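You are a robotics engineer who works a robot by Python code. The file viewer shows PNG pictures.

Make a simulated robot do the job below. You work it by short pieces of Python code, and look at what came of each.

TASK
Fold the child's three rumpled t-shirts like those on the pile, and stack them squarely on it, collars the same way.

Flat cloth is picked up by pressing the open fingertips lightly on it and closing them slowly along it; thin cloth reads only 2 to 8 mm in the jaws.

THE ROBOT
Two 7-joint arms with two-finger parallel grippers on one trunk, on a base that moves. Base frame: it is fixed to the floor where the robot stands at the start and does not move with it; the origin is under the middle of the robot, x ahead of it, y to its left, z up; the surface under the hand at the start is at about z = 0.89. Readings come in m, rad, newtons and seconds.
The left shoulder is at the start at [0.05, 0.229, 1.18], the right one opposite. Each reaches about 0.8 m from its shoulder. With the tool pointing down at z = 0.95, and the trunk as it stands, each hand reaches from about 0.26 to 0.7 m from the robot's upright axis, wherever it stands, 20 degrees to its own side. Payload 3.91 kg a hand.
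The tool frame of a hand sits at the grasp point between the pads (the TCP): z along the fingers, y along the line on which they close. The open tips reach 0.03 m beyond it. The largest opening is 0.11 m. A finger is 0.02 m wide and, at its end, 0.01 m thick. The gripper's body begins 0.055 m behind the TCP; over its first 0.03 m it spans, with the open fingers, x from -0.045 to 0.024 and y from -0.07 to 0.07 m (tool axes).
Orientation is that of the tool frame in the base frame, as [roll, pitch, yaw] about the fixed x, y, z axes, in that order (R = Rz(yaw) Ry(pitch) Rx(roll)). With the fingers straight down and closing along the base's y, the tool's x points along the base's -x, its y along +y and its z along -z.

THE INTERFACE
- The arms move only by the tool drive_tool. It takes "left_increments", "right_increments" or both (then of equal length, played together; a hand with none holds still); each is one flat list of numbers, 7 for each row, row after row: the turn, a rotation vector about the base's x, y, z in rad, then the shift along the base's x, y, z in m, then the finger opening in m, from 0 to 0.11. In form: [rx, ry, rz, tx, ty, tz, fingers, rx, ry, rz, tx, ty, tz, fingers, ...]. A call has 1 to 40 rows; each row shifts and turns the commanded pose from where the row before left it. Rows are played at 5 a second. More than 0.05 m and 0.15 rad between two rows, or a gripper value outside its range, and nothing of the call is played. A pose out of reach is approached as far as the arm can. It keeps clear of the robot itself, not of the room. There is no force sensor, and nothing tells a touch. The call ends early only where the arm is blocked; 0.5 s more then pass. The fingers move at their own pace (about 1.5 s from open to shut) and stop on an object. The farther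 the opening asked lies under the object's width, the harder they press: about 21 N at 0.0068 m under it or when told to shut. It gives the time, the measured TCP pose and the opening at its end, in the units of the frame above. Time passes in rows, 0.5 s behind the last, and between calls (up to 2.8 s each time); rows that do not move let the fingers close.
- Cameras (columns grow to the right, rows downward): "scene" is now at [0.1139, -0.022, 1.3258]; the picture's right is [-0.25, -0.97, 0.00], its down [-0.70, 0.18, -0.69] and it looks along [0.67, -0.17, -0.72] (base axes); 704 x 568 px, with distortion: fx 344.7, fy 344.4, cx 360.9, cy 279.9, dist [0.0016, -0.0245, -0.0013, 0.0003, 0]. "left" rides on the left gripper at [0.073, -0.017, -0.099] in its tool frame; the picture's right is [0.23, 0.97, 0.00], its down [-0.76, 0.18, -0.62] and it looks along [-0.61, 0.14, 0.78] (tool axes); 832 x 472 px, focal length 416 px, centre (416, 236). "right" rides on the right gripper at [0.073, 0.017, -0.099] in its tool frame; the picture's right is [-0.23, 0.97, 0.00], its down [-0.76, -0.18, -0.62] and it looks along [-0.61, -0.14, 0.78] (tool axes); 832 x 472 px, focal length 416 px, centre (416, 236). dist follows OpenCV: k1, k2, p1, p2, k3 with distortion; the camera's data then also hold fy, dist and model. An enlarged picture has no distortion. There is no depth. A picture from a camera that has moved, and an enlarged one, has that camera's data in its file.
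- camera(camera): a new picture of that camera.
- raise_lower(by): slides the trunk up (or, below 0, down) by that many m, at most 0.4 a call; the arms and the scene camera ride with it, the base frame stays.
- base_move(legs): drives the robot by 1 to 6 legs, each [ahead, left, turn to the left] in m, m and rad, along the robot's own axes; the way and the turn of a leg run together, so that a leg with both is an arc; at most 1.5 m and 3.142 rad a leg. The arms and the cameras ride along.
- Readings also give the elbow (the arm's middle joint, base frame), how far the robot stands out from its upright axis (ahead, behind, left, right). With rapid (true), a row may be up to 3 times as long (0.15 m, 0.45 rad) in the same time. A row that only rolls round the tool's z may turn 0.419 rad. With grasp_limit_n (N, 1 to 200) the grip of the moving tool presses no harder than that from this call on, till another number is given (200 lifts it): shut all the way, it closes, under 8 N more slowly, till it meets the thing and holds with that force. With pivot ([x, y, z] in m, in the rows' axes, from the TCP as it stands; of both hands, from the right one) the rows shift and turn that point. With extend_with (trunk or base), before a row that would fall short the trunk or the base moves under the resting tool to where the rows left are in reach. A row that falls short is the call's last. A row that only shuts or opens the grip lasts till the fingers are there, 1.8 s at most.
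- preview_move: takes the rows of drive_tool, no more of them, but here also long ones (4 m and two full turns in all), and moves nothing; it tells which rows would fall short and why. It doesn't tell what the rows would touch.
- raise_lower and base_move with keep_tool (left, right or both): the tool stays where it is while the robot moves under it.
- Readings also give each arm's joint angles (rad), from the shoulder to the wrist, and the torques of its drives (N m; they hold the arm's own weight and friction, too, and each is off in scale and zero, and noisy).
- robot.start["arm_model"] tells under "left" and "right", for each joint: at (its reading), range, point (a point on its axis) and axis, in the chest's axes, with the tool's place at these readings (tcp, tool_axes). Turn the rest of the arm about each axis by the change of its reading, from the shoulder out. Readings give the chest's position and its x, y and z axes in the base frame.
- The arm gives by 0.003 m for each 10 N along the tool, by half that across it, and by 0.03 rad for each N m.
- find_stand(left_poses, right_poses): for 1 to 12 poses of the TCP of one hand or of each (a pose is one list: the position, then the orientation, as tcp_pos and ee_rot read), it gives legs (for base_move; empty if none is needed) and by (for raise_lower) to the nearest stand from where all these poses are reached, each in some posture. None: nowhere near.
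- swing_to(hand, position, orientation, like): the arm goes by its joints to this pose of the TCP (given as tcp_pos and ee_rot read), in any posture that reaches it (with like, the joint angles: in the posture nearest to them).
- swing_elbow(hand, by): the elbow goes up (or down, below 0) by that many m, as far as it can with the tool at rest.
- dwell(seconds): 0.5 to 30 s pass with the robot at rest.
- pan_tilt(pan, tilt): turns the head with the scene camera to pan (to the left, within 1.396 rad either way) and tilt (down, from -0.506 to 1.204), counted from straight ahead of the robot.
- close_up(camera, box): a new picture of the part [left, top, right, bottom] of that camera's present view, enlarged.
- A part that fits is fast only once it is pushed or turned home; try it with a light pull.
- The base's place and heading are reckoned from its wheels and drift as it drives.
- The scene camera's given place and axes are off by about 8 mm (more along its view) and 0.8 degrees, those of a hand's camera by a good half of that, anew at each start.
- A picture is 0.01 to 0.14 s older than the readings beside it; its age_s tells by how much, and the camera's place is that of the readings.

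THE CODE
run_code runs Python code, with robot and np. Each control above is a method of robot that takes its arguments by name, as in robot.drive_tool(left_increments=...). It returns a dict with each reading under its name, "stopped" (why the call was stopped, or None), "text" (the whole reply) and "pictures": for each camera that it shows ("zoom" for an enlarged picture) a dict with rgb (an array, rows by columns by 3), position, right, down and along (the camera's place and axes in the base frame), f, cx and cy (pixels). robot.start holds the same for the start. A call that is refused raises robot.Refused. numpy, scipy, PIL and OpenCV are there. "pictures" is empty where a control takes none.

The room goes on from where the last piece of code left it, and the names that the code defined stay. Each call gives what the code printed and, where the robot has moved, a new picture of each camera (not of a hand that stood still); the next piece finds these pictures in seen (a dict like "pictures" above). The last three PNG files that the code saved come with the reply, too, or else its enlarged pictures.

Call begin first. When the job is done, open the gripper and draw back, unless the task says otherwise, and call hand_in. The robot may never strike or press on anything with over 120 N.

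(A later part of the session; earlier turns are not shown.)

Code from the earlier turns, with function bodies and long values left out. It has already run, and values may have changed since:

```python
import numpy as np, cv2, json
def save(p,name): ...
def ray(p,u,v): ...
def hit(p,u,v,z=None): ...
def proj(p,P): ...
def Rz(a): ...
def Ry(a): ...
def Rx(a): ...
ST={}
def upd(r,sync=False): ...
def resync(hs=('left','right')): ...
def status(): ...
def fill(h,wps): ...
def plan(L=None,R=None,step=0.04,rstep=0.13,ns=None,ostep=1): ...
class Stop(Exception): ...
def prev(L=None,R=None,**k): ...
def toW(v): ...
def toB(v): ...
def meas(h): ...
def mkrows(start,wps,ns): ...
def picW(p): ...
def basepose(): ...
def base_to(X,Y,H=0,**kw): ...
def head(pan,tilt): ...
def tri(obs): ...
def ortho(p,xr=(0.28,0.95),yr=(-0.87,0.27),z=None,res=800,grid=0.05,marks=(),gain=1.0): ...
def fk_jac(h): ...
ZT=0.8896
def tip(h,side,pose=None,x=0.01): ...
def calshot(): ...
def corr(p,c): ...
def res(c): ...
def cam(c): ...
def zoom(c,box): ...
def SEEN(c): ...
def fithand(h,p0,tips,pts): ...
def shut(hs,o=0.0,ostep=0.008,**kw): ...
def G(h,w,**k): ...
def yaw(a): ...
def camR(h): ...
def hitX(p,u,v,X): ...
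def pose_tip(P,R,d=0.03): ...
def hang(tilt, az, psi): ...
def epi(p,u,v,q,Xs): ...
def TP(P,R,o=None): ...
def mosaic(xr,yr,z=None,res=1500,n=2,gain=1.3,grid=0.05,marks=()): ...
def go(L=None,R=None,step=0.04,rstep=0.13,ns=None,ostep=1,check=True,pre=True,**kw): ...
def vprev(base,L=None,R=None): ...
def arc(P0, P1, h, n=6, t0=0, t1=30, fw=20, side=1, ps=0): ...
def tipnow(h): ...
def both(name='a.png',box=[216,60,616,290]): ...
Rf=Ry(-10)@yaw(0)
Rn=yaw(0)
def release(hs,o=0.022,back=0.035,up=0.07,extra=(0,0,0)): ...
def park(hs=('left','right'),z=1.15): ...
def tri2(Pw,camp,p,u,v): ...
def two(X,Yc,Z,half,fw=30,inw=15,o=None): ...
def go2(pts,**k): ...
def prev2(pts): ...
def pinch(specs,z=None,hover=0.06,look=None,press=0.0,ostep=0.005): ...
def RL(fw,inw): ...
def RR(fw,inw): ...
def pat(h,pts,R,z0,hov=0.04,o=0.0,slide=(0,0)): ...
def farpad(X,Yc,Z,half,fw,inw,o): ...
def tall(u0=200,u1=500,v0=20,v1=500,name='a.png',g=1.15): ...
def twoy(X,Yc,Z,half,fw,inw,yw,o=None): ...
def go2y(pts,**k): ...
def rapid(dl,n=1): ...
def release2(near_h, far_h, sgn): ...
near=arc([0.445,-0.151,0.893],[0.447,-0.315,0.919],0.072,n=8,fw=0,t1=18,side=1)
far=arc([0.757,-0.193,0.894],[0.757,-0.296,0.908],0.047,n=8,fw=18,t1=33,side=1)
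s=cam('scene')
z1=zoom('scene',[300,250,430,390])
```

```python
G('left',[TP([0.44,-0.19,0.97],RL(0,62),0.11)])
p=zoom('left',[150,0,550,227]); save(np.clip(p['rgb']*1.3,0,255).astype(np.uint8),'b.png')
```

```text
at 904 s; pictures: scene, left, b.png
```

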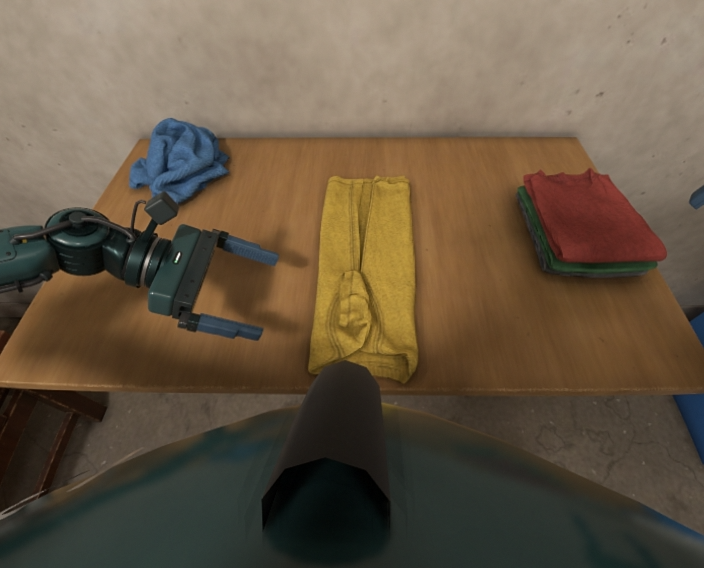

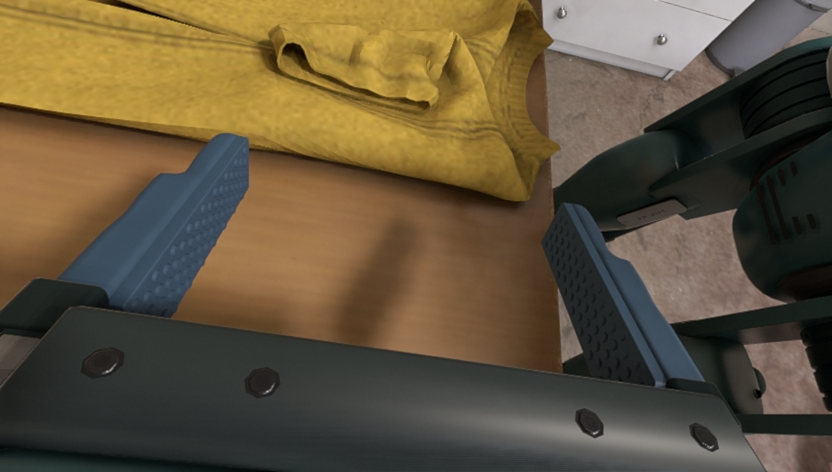

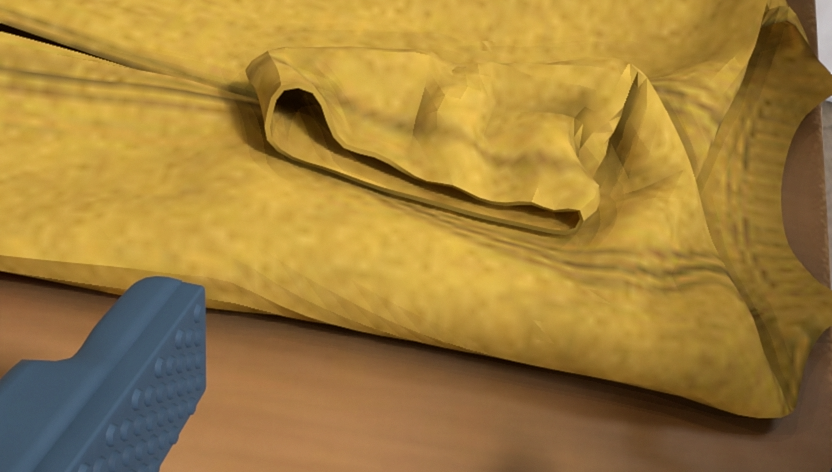

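```python
print(tri([(z1,246,296),(p,583,215)]))
print(tri([(z1,267,86),(p,275,97)]))
print(tri([(z1,372,290),(p,633,66)]))
print(tri([(z1,330,400),(p,698,180)]))
print(tri([(z1,512,538),(cam('left'),552,41)]))
print(hit(cam('left'),559,148,ZT+0.003),hit(cam('left'),527,200,ZT+0.005))
```

```text
(array([ 0.4238, -0.2831,  0.9147]), [0.0007, 0.0007])
(array([ 0.5066, -0.2867,  0.928 ]), [0.0007, 0.0007])
(array([ 0.4177, -0.3275,  0.9291]), [0.0005, 0.0005])
(array([ 0.3884, -0.3141,  0.906 ]), [0.0012, 0.0012])
(array([ 0.3406, -0.3744,  0.9038]), [0.0003, 0.0003])
[ 0.3328 -0.2917  0.8926] [ 0.3566 -0.2463  0.8946]
at 904 s; pictures: none, as the robot has not moved
```

```python
G('left',[TP([0.44,-0.22,1.02],RL(0,30),0.03)])
base_to(0.06,-0.36,0)
Rc=Rx(-30)@yaw(0)
w=[TP([0.44,-0.27,0.98],Rc,0.03),TP([0.44,-0.28,0.935],Rc,0.03),TP([0.44,-0.287,0.919],Rc,0.03)]
fl=[TP([0.44,-0.305,0.94],Rx(-15)@yaw(0)),TP([0.44,-0.33,0.948],Rx(0)@yaw(0)),TP([0.442,-0.355,0.935],Rx(10)@yaw(0)),TP([0.445,-0.362,0.917],Rx(15)@yaw(0))]
print(prev(L=w+fl))
G('left',w,step=[0.04,0.02,0.006])
save(np.clip(zoom('left',[216,60,616,290])['rgb']*1.4,0,255).astype(np.uint8),'a.png')
G('left',[TP([0.44,-0.297,0.916],Rc,0.004),TP([0.44,-0.297,0.916],Rc,0.0),TP([0.44,-0.297,0.916],Rc,0.0)],ostep=0.005,ns=[0,1,1])
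G('left',fl[:1],step=0.008)
print(ST['left_opening'])
save(np.clip(zoom('left',[216,60,616,290])['rgb']*1.4,0,255).astype(np.uint8),'b.png')
```

```text
base [ 0.0606 -0.3594  0.2596] None
every row is in reach
0.0001
at 915 s; pictures: scene, right, left, a.png, b.png
```

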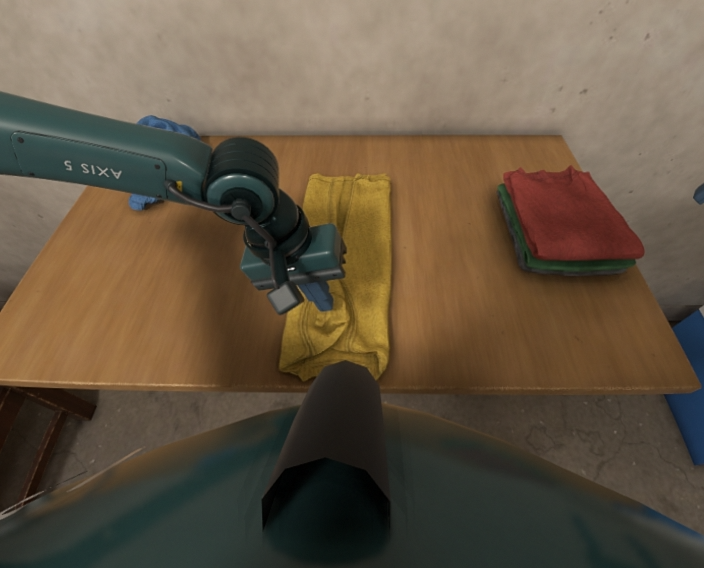

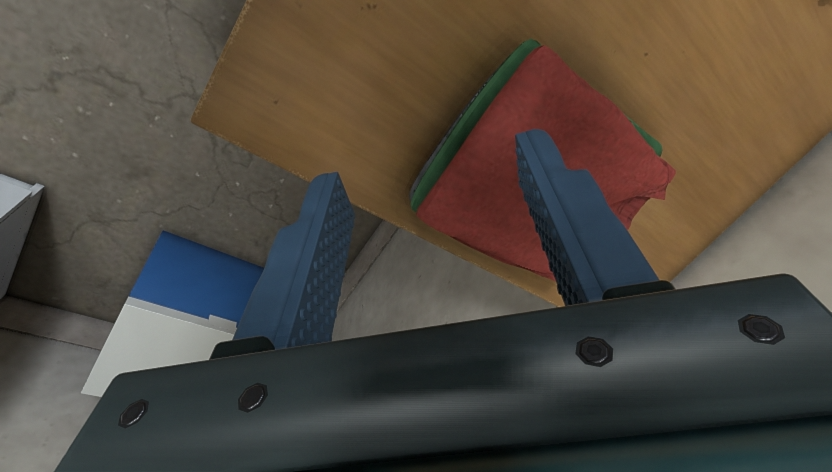

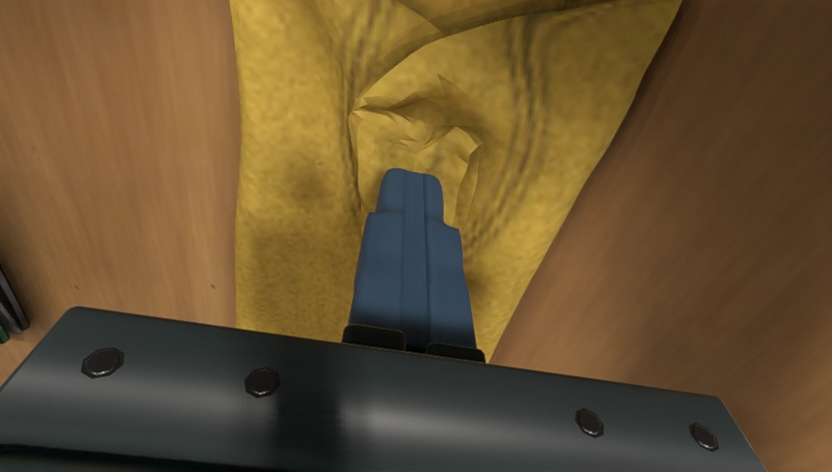

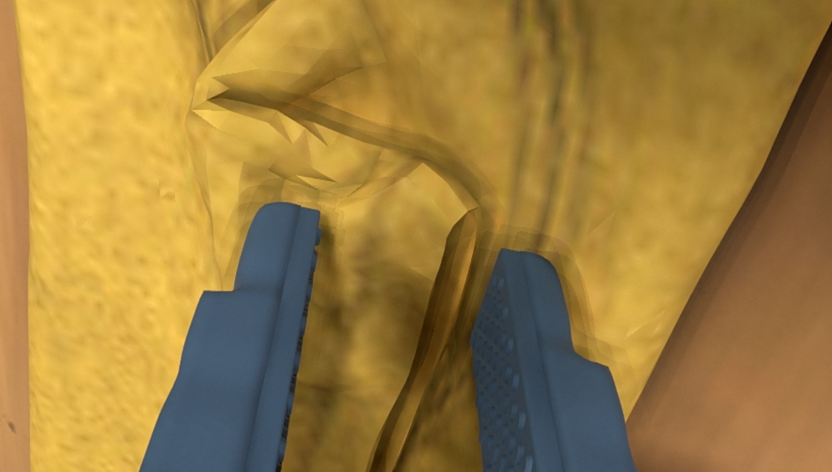

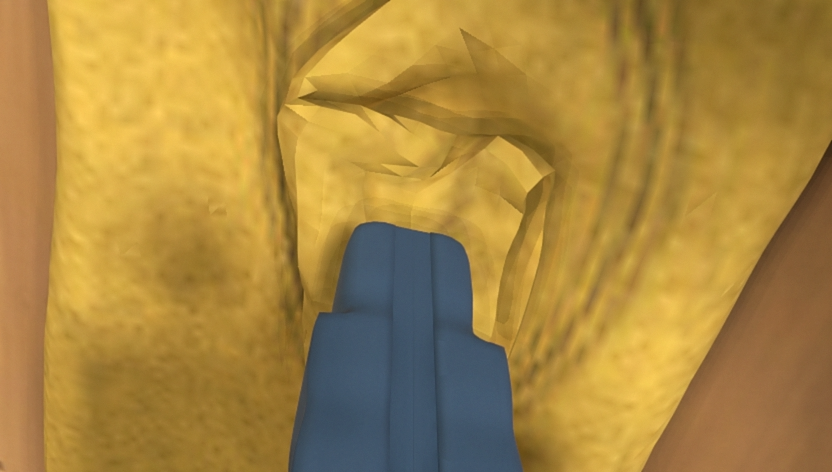

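```python
w=[TP([0.44,-0.28,0.94],Rc,0.032),TP([0.44,-0.283,0.925],Rc,0.032),TP([0.44,-0.287,0.9125],Rc,0.032)]
G('left',w,step=[0.04,0.02,0.005])
save(np.clip(zoom('left',[216,60,616,290])['rgb']*1.4,0,255).astype(np.uint8),'a.png')
G('left',[TP([0.44,-0.299,0.908],Rc,0.004),TP([0.44,-0.299,0.908],Rc,0.0),TP([0.44,-0.299,0.908],Rc,0.0)],ostep=0.005,ns=[0,1,1])
G('left',[TP([0.44,-0.305,0.935],Rx(-15)@yaw(0))],step=0.008)
print(ST['left_opening'])
save(np.clip(zoom('left',[216,60,616,290])['rgb']*1.4,0,255).astype(np.uint8),'b.png')
```

```text
0.0021
at 920 s; pictures: scene, left, a.png, b.png
```

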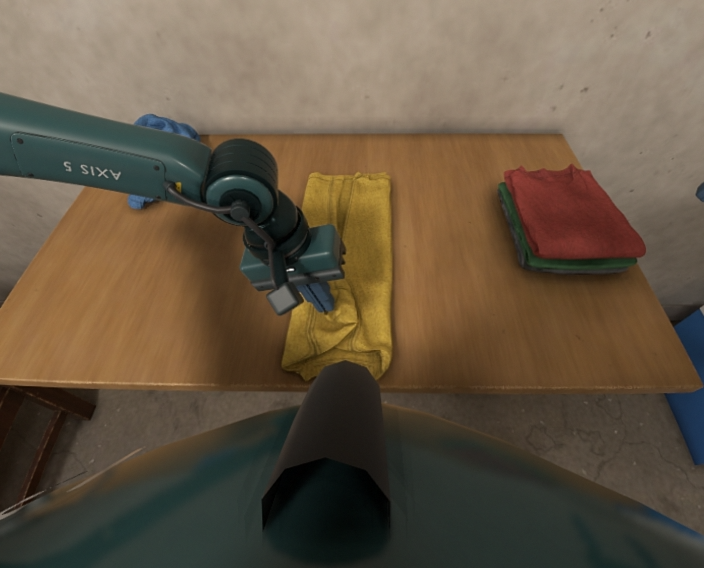

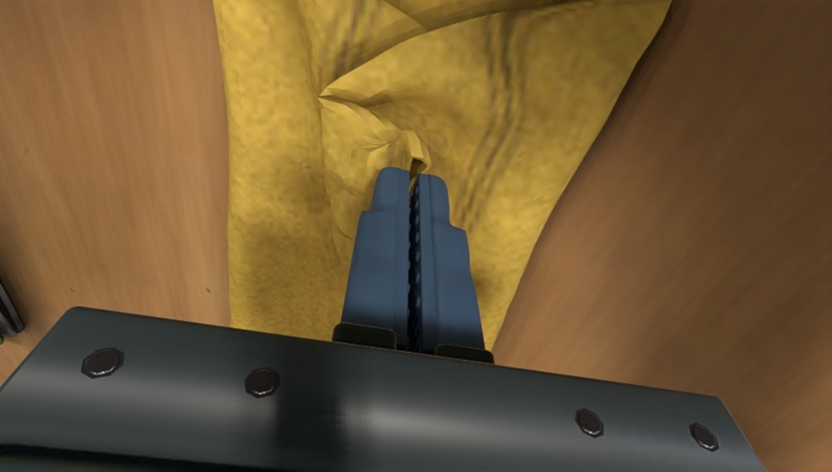

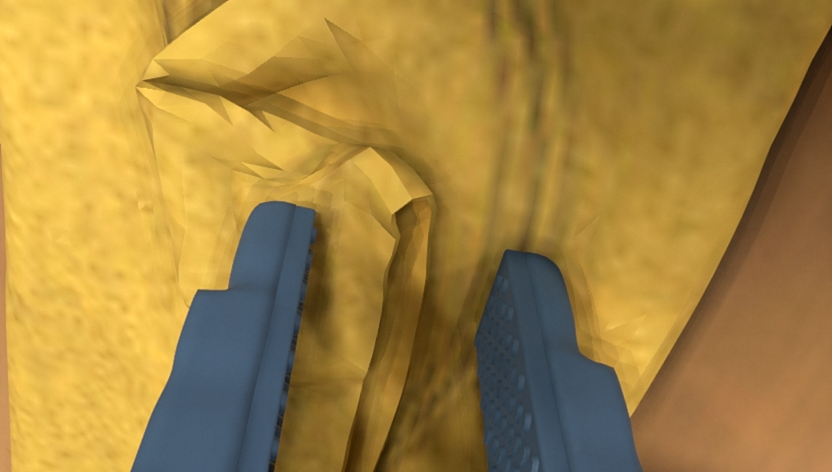

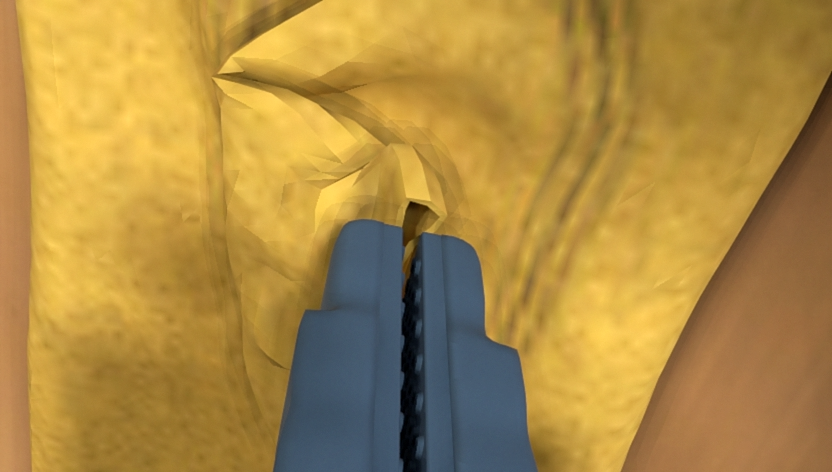

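```python
fl=[TP([0.444,-0.325,0.948],Rx(-5)@yaw(0)),TP([0.452,-0.35,0.94],Rx(6)@yaw(0)),TP([0.459,-0.366,0.919],Rx(15)@yaw(0))]
G('left',fl,step=0.008)
save(np.clip(zoom('left',[116,0,716,340])['rgb']*1.4,0,255).astype(np.uint8),'b.png')
```

```text
at 927 s; pictures: scene, left, b.png
```

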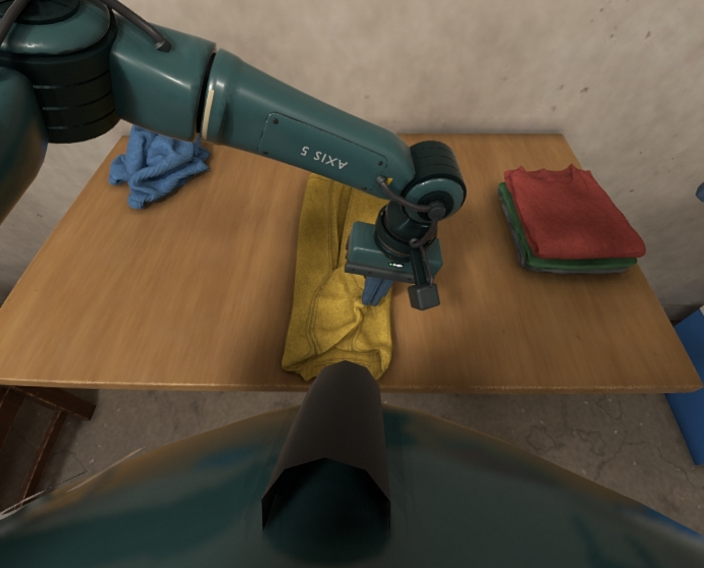

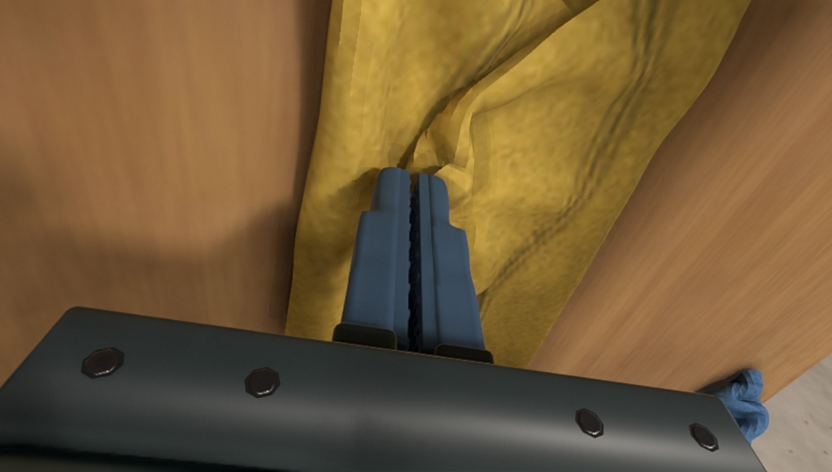

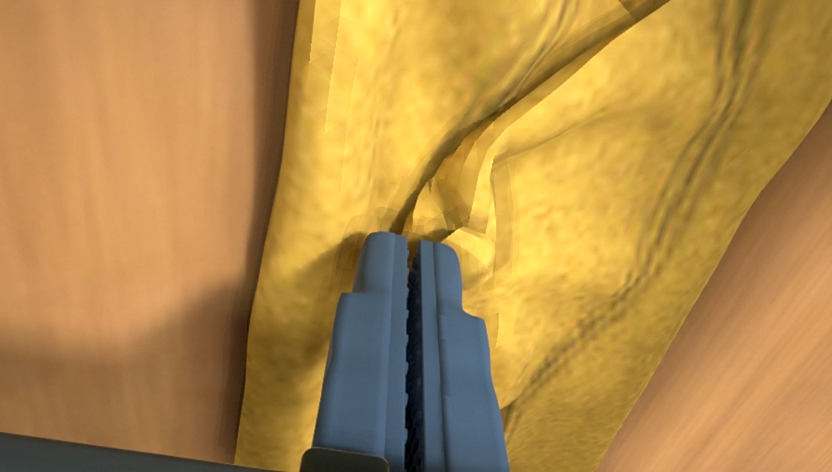

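```python
G('left',[TP([0.461,-0.372,0.912],Rx(15)@yaw(0))],step=0.004)
T=tipnow('left')
G('left',[TP(T+[0,0,0.003],Rx(15)@yaw(0),0.018),TP(T+[0,0,0.003],Rx(15)@yaw(0)),TP(T+[0,-0.012,0.02],Rx(8)@yaw(0)),TP(T+[0,-0.01,0.08],yaw(0))],ns=[3,1,4,3])
G('left',[TP([0.45,-0.2,1.05],Rn)]); park(['left'])
save(mosaic((0.30,0.85),(-0.52,-0.12),z=ZT+0.008),'m.png')
```

```text
at 934 s; pictures: scene, left, m.png
```

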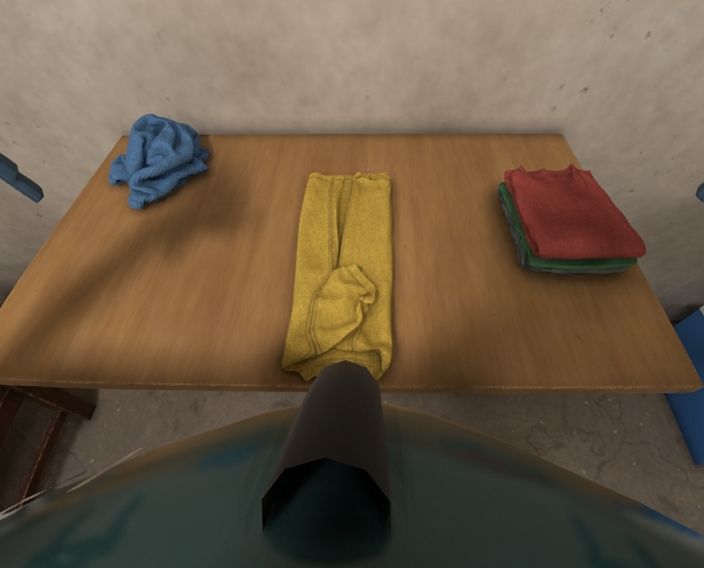

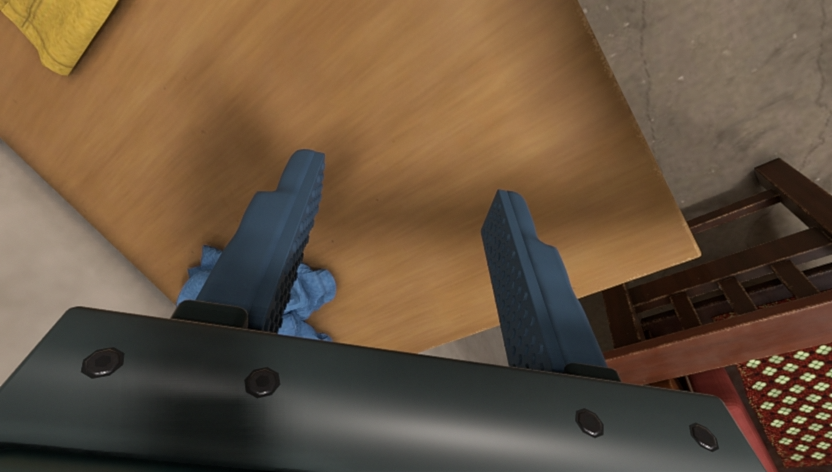

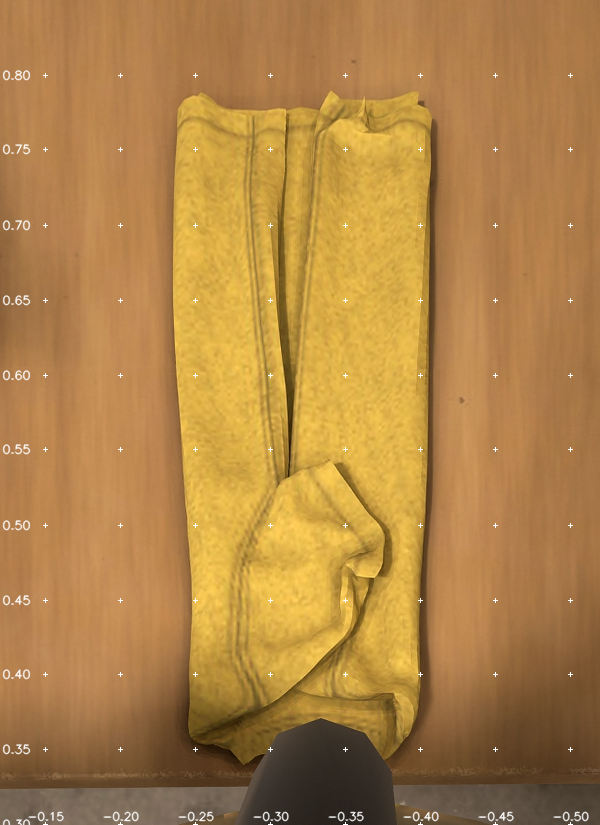

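```python
G('left',[TP([0.45,-0.25,1.02],RL(0,10),0.05)])
pat('left',[(0.47,-0.352,ZT+0.013),(0.495,-0.335,ZT+0.013),(0.45,-0.305,ZT+0.013),(0.41,-0.262,ZT+0.008),(0.50,-0.26,ZT+0.008)],RL(0,10),ZT+0.01,o=0.05)
G('left',[TP([0.45,-0.2,1.05],RL(0,10))]); park(['left'])
G('right',[TP([0.45,-0.42,1.02],RR(0,10),0.05)])
pat('right',[(0.405,-0.386,ZT+0.008),(0.50,-0.392,ZT+0.008)],RR(0,10),ZT+0.01,o=0.05)
G('right',[TP([0.45,-0.46,1.05],RR(0,10))]); park(['right'])
base_to(0.10,-0.322,0)
save(mosaic((0.30,0.85),(-0.52,-0.12),z=ZT+0.008),'m.png')
```

```text
base [ 0.0992 -0.3235  0.3169] None
at 963 s; pictures: scene, right, left, m.png
```

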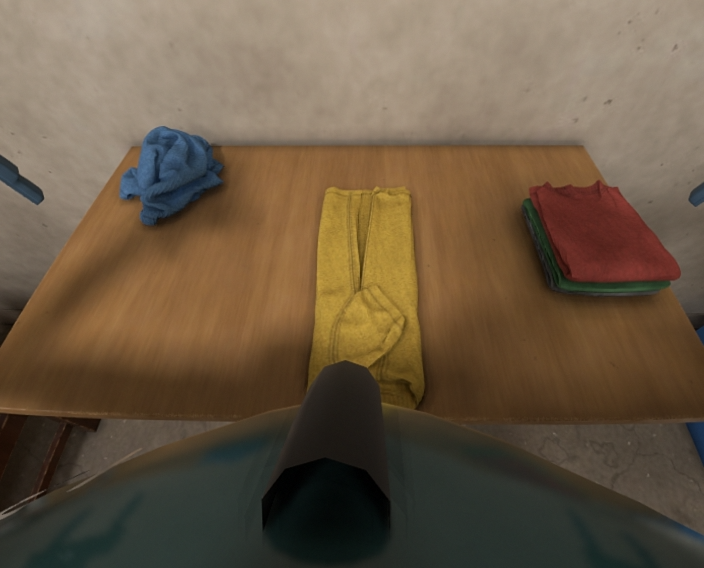

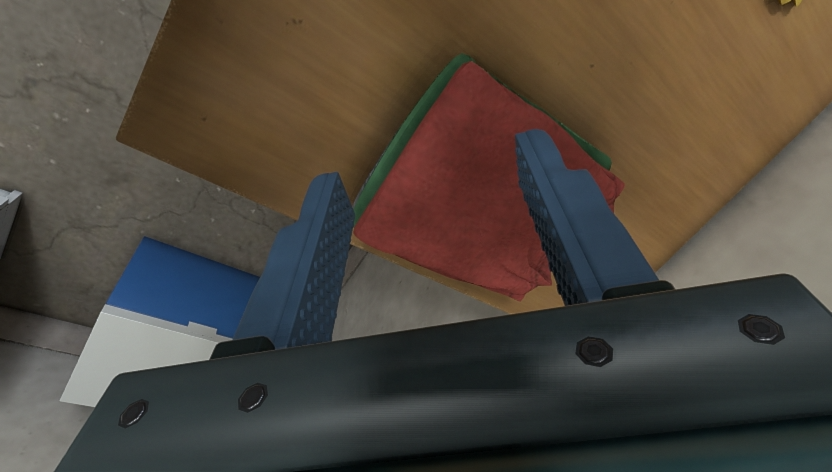

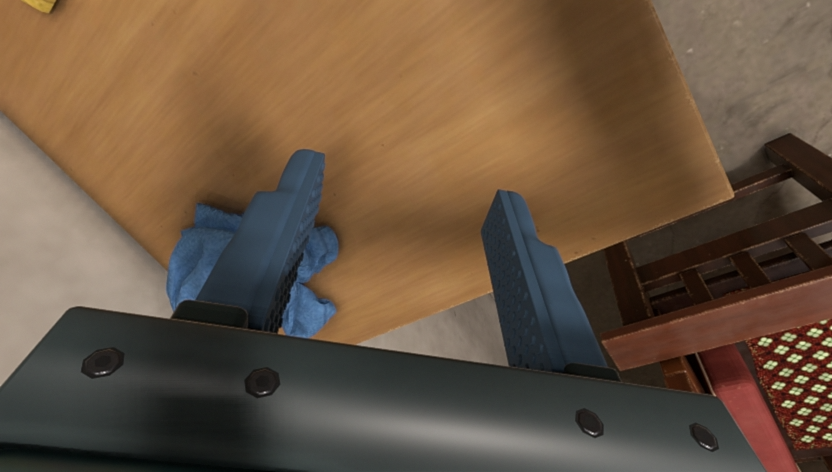

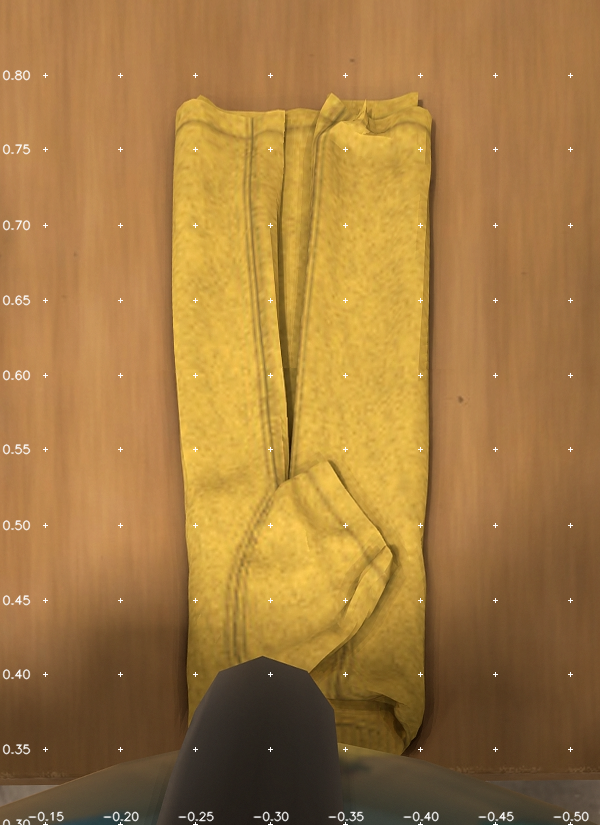

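```python
Yc=-0.322
base_to(0.158,Yc,0); upd(robot.raise_lower(by=1.2-ST['chest position'][2]),True)
go2([(0.62,Yc,1.05,0.10,0,20,0.045),(0.72,Yc,1.0,0.06,0,20,0.045)])
print(prev2([(0.775,Yc,0.894,0.055,-6,20)]))
print(prev2([(0.775,Yc,0.894,0.055,0,20)]))
status()
```

```text
base [ 0.1555 -0.3179  0.5461] None
every row is in reach
every row is in reach
left p [ 0.719  -0.2501  1.0291] err [-0.001   0.0016  0.0009] rerr 0.007 open 0.0453 q [ 1.77  0.38 -1.91  1.22 -1.03  1.16 -0.87] elb [ 0.49 -0.04  1.25]
right p [ 0.7198 -0.3901  1.0293] err [-0.0002  0.0021  0.0011] rerr 0.006 open 0.0452 q [ 1.76  0.41 -1.87  1.24 -1.07  1.18 -0.85] elb [ 0.43 -0.7   1.25]
t 968.7 base [0.1231, -0.332, -0.091] chest [0.1244, -0.335, 1.1997]
at 969 s; pictures: scene, right, left
```

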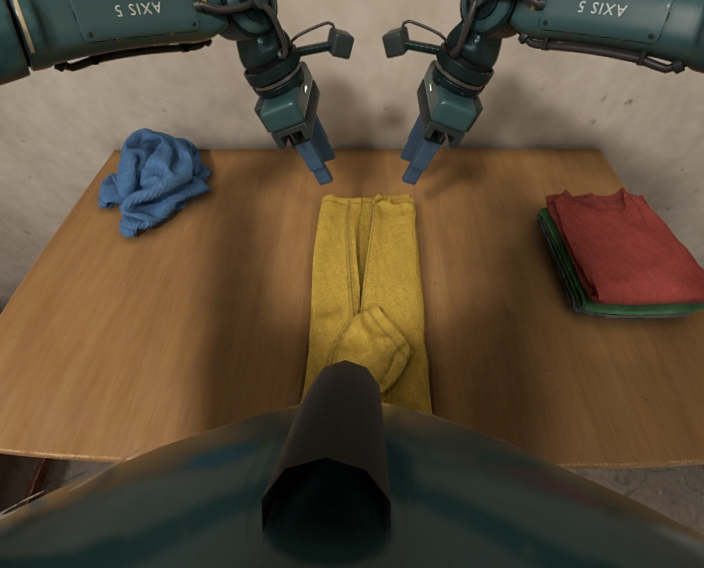

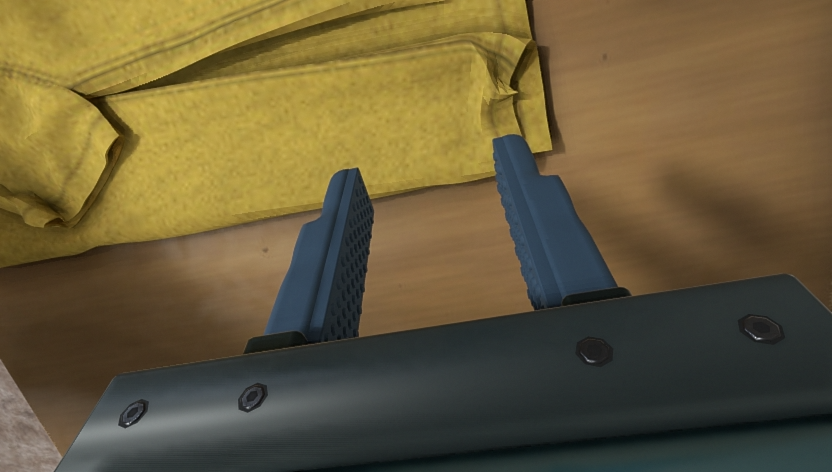

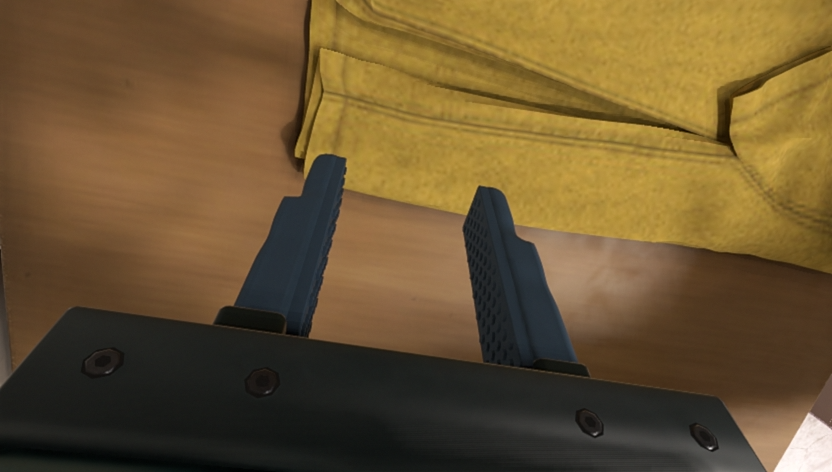

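```python
pinch({'left':((0.750,Yc+0.055),(1,0),RL(-6,20),0.045),'right':((0.750,Yc-0.055),(1,0),RR(-6,20),0.045)},look=lambda:both('a.png'))
go2([(0.745,Yc,0.925,0.055,-4,20),(0.71,Yc,0.975,0.055,0,20)],step=0.015)
print(ST['left_opening'],ST['right_opening'])
```

```text
pinch {'left': (0.0035, array([-0.0015, -0.0001,  0.0025])), 'right': (0.0063, array([0.0002, 0.0008, 0.0032]))}
0.0033 0.0046
at 981 s; pictures: scene, right, left, a.png
```

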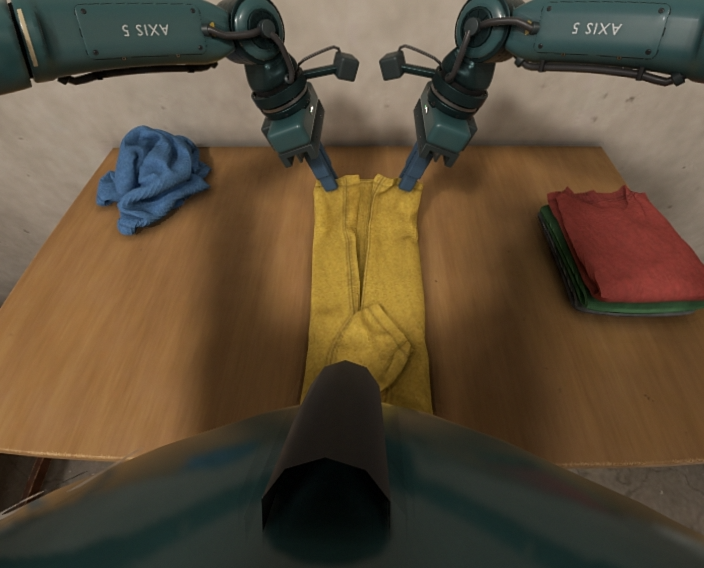

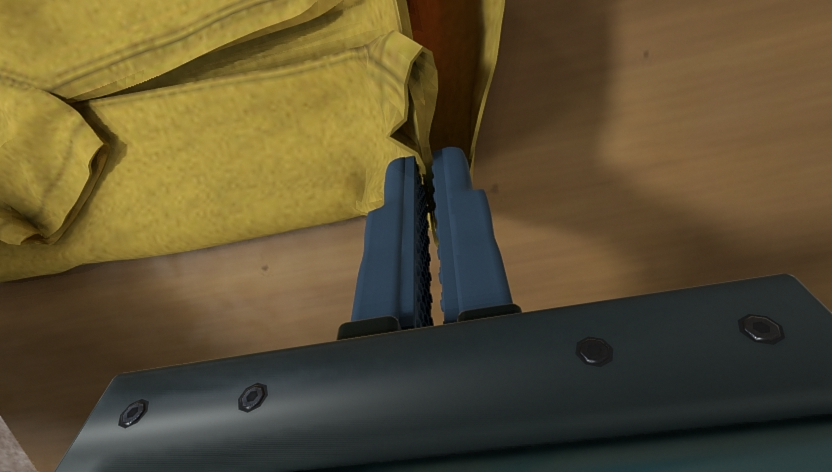

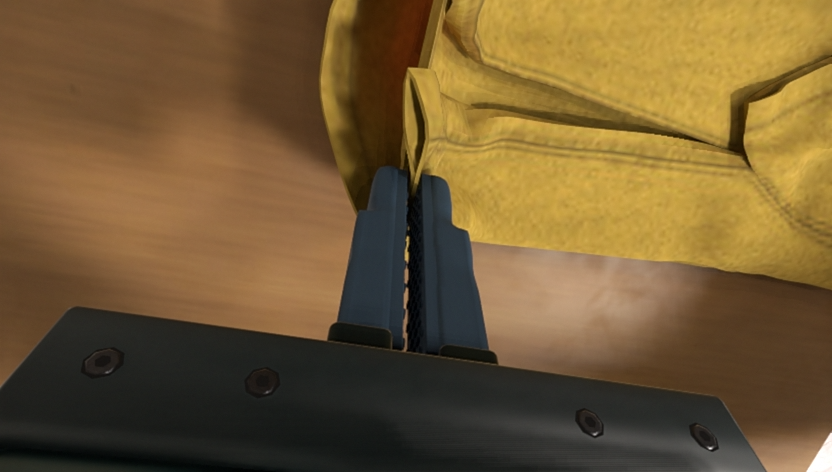

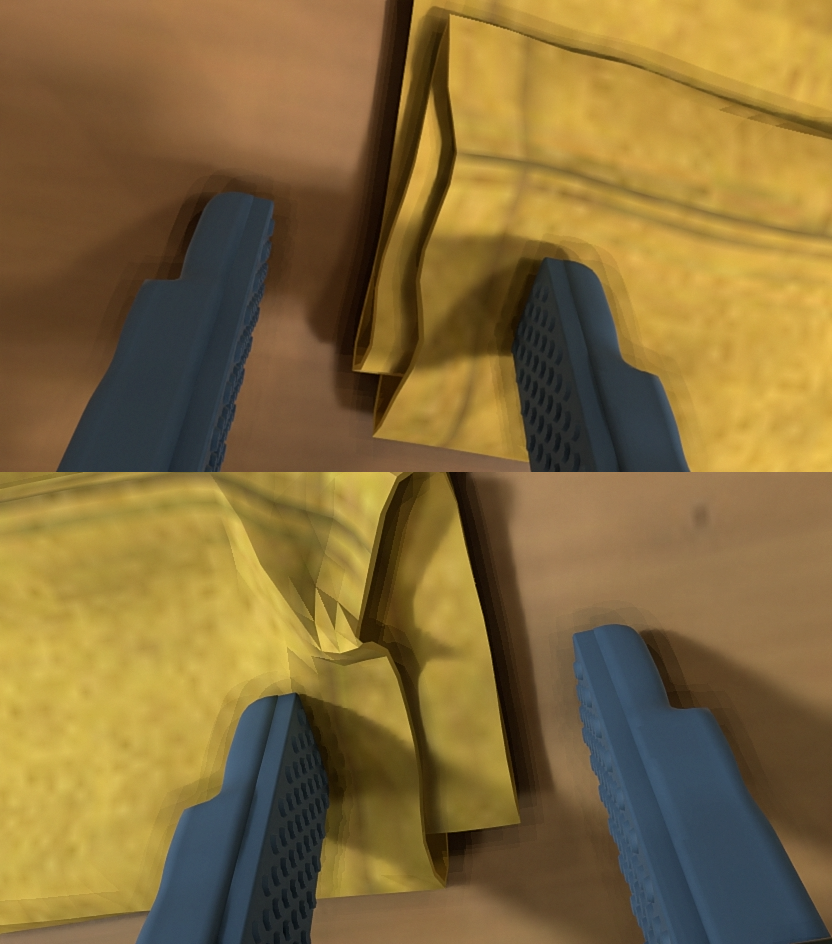

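```python
go2([(0.65,Yc,1.025,0.056,3,20),(0.57,Yc,1.04,0.056,10,20)],step=0.02)
print(ST['left_opening'],ST['right_opening'])
```

```text
0.0033 0.0046
at 983 s; pictures: scene, right, left
```

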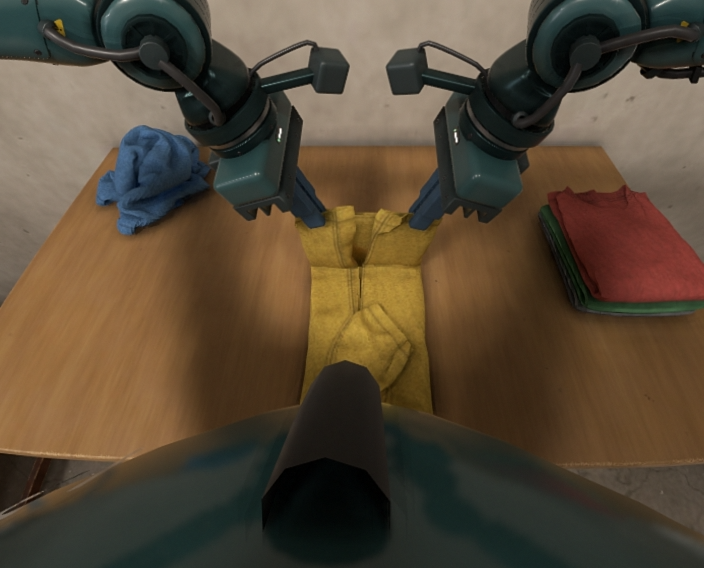

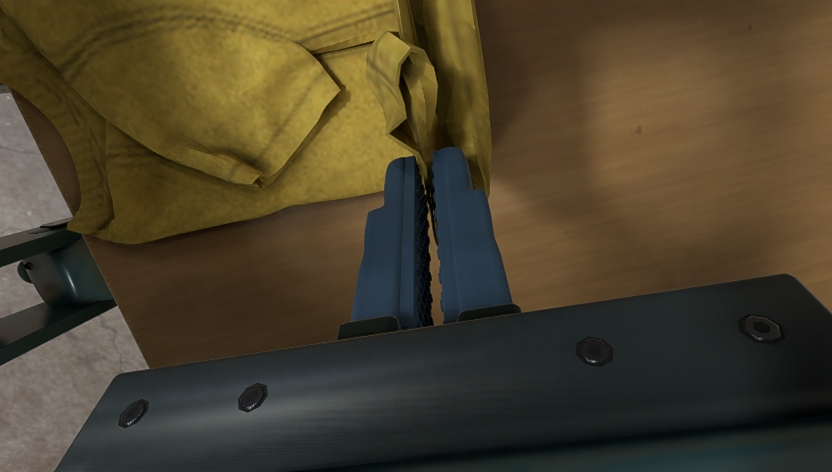

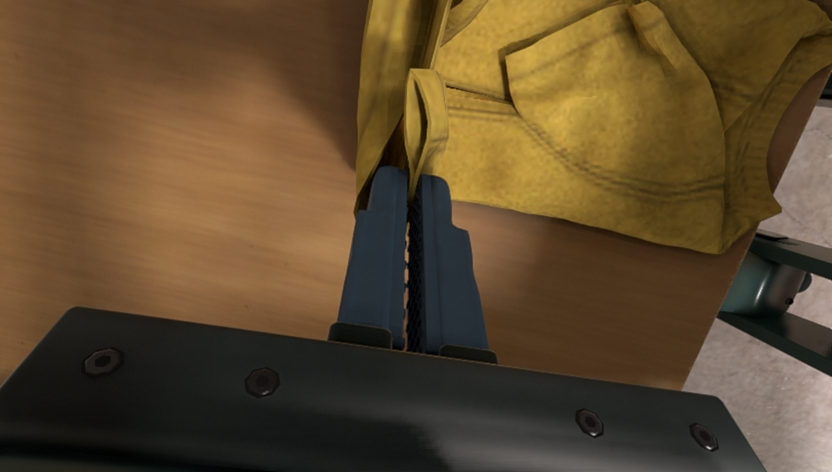

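```python
base_to(-0.06,Yc,0,keep_tool='both')
upd(robot.raise_lower(by=1.26-ST['chest position'][2],keep_tool='both'),True)
pts=[(0.49,Yc,1.02,0.056,20,20),(0.435,Yc,0.98,0.056,30,20),(0.405,Yc,0.95,0.056,38,20)]
print(prev2(pts+[(0.383,Yc,0.91,0.056,40,20)]))
go2(pts,step=0.02)
```

```text
base [-0.0581 -0.3276  0.2596] None
right hand would fall short: row 4 (row 4: joint 5 at its end (1 is at the shoulder); short by 0.007 m and 0.0 rad; another posture of the arm reaches the last pose; with extend_with the robot looks for a place from which the rows are in reach)
at 993 s; pictures: scene, right, left
```

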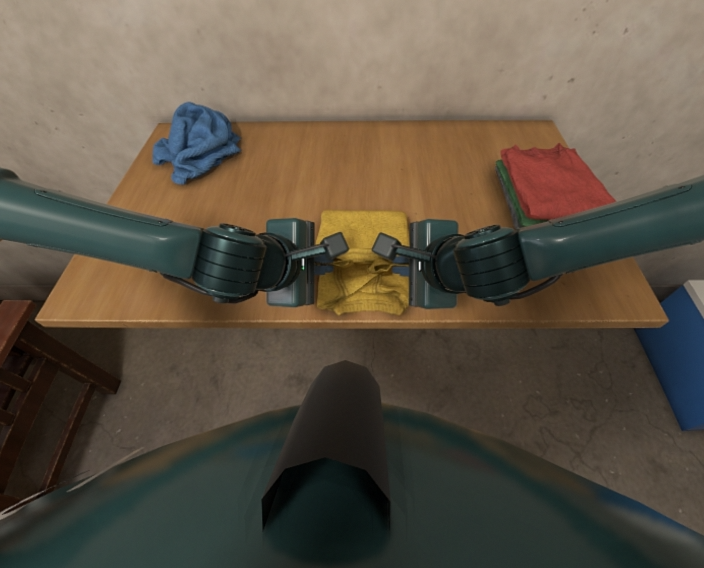

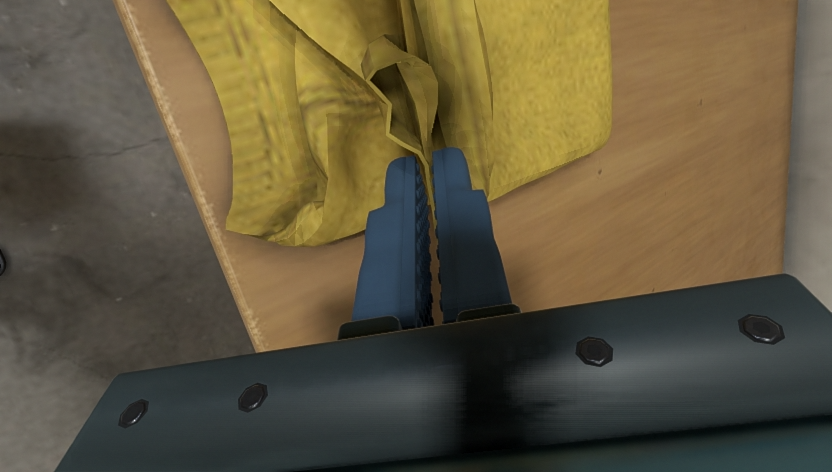

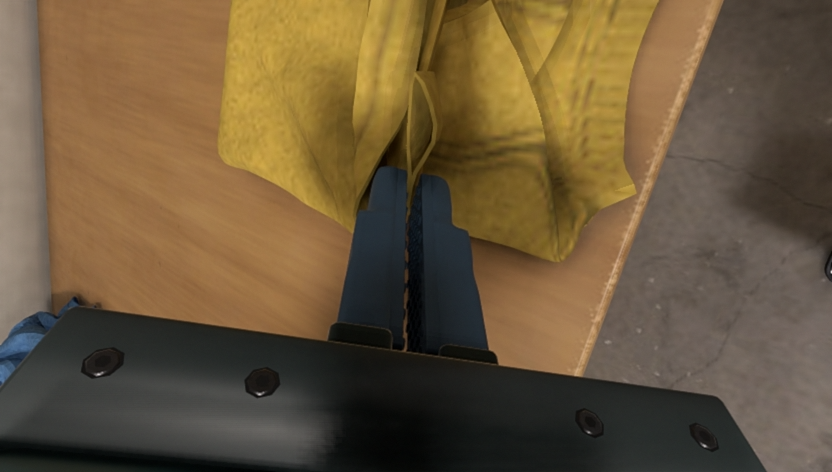

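```python
base_to(-0.085,Yc,0,keep_tool='both')
pts=[(0.39,Yc-0.001,0.93,0.056,39,20),(0.383,Yc-0.001,0.911,0.056,39,20)]
print(prev2(pts))
go2(pts,step=0.01)
s=cam('scene'); z1=zoom('scene',[290,170,440,320]); save(np.clip(z1['rgb']*1.3,0,255).astype(np.uint8),'a.png')
save(ortho([s,z1],(0.30,0.65),(-0.48,-0.17),z=ZT+0.012,res=2000,gain=1.3),'m.png')
```

```text
base [-0.0879 -0.321   0.2023] None
every row is in reach
at 997 s; pictures: scene, right, left, a.png, m.png
```

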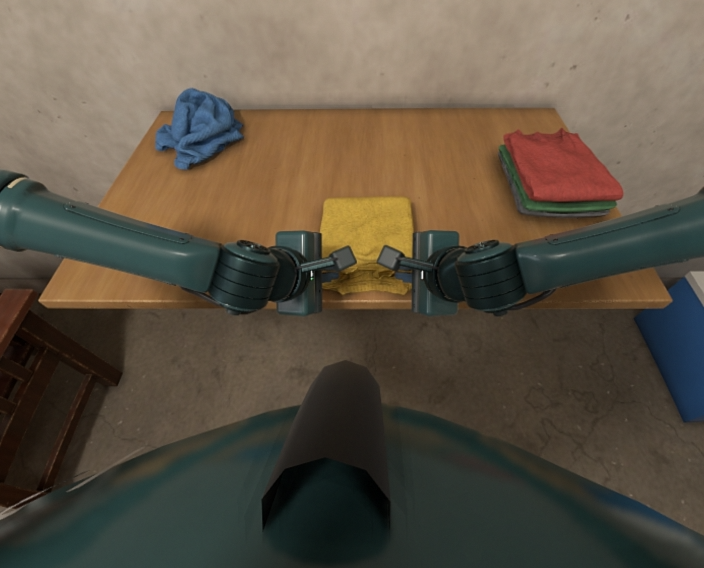

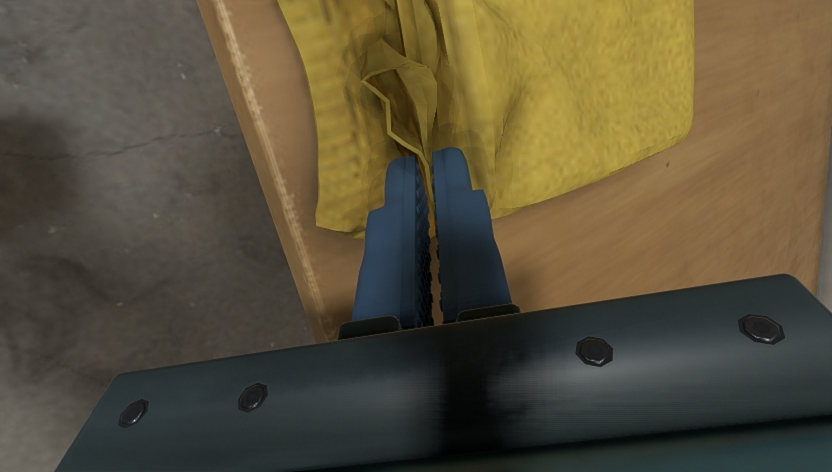

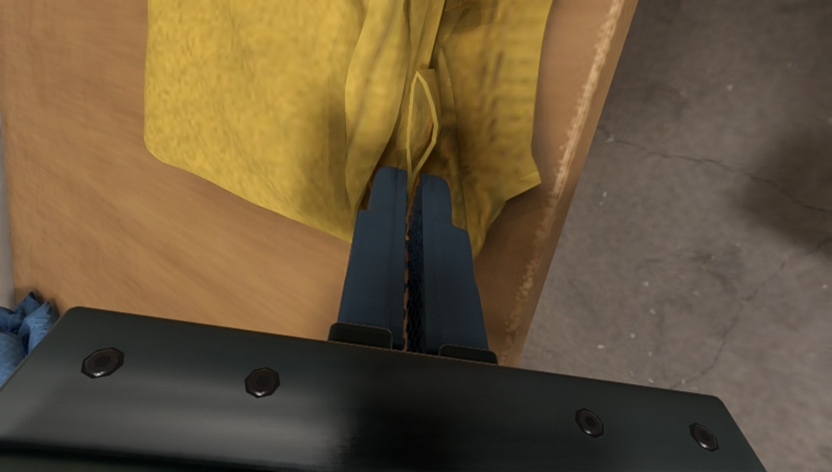

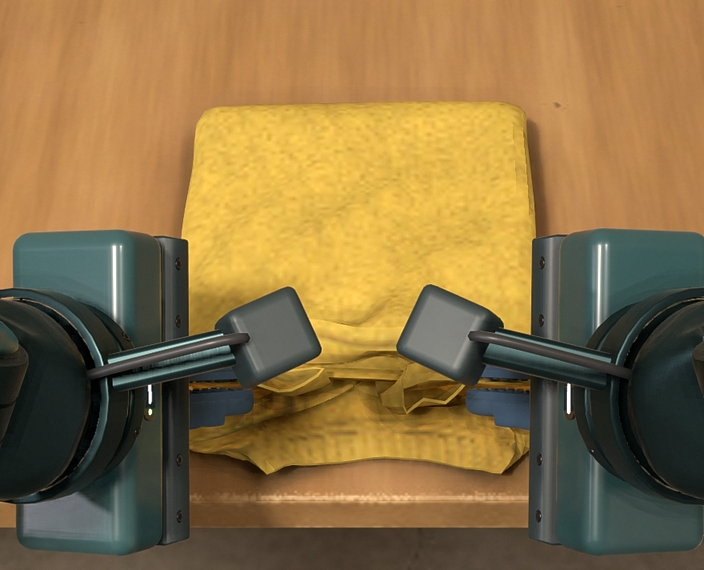

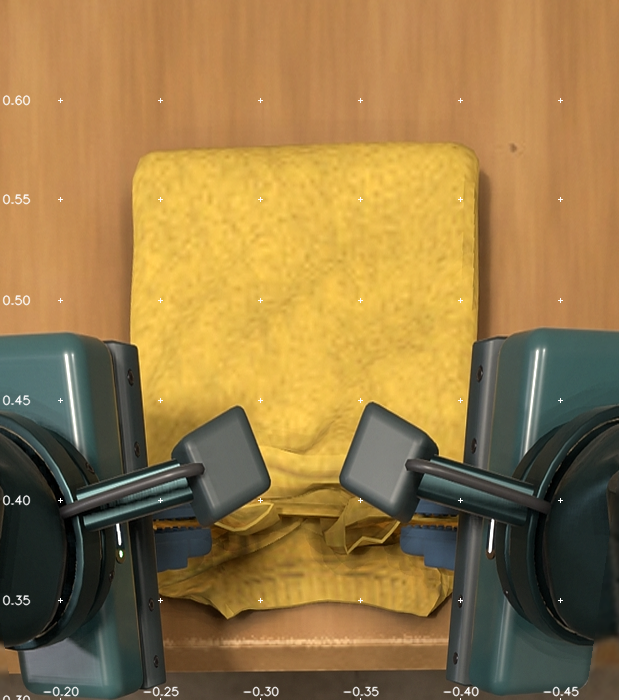

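```python
go2([(0.383,Yc-0.001,0.915,0.056,39,20,0.018),(0.383,Yc-0.001,0.915,0.056,39,20,0.018),(0.36,Yc-0.001,0.92,0.056,37,20,0.018),(0.345,Yc,0.935,0.056,32,20,0.018),(0.35,Yc,0.99,0.07,15,20,0.04)],ns=[3,1,5,3,3])
both('a.png',[116,0,716,340])
go2([(0.36,Yc,1.05,0.16,10,20,0.04)])
s=cam('scene'); z1=zoom('scene',[290,170,440,320]); 
save(ortho([s,z1],(0.30,0.65),(-0.48,-0.17),z=ZT+0.012,res=2000,gain=1.3),'m.png')
```

```text
at 1002 s; pictures: scene, right, left, a.png, m.png
```

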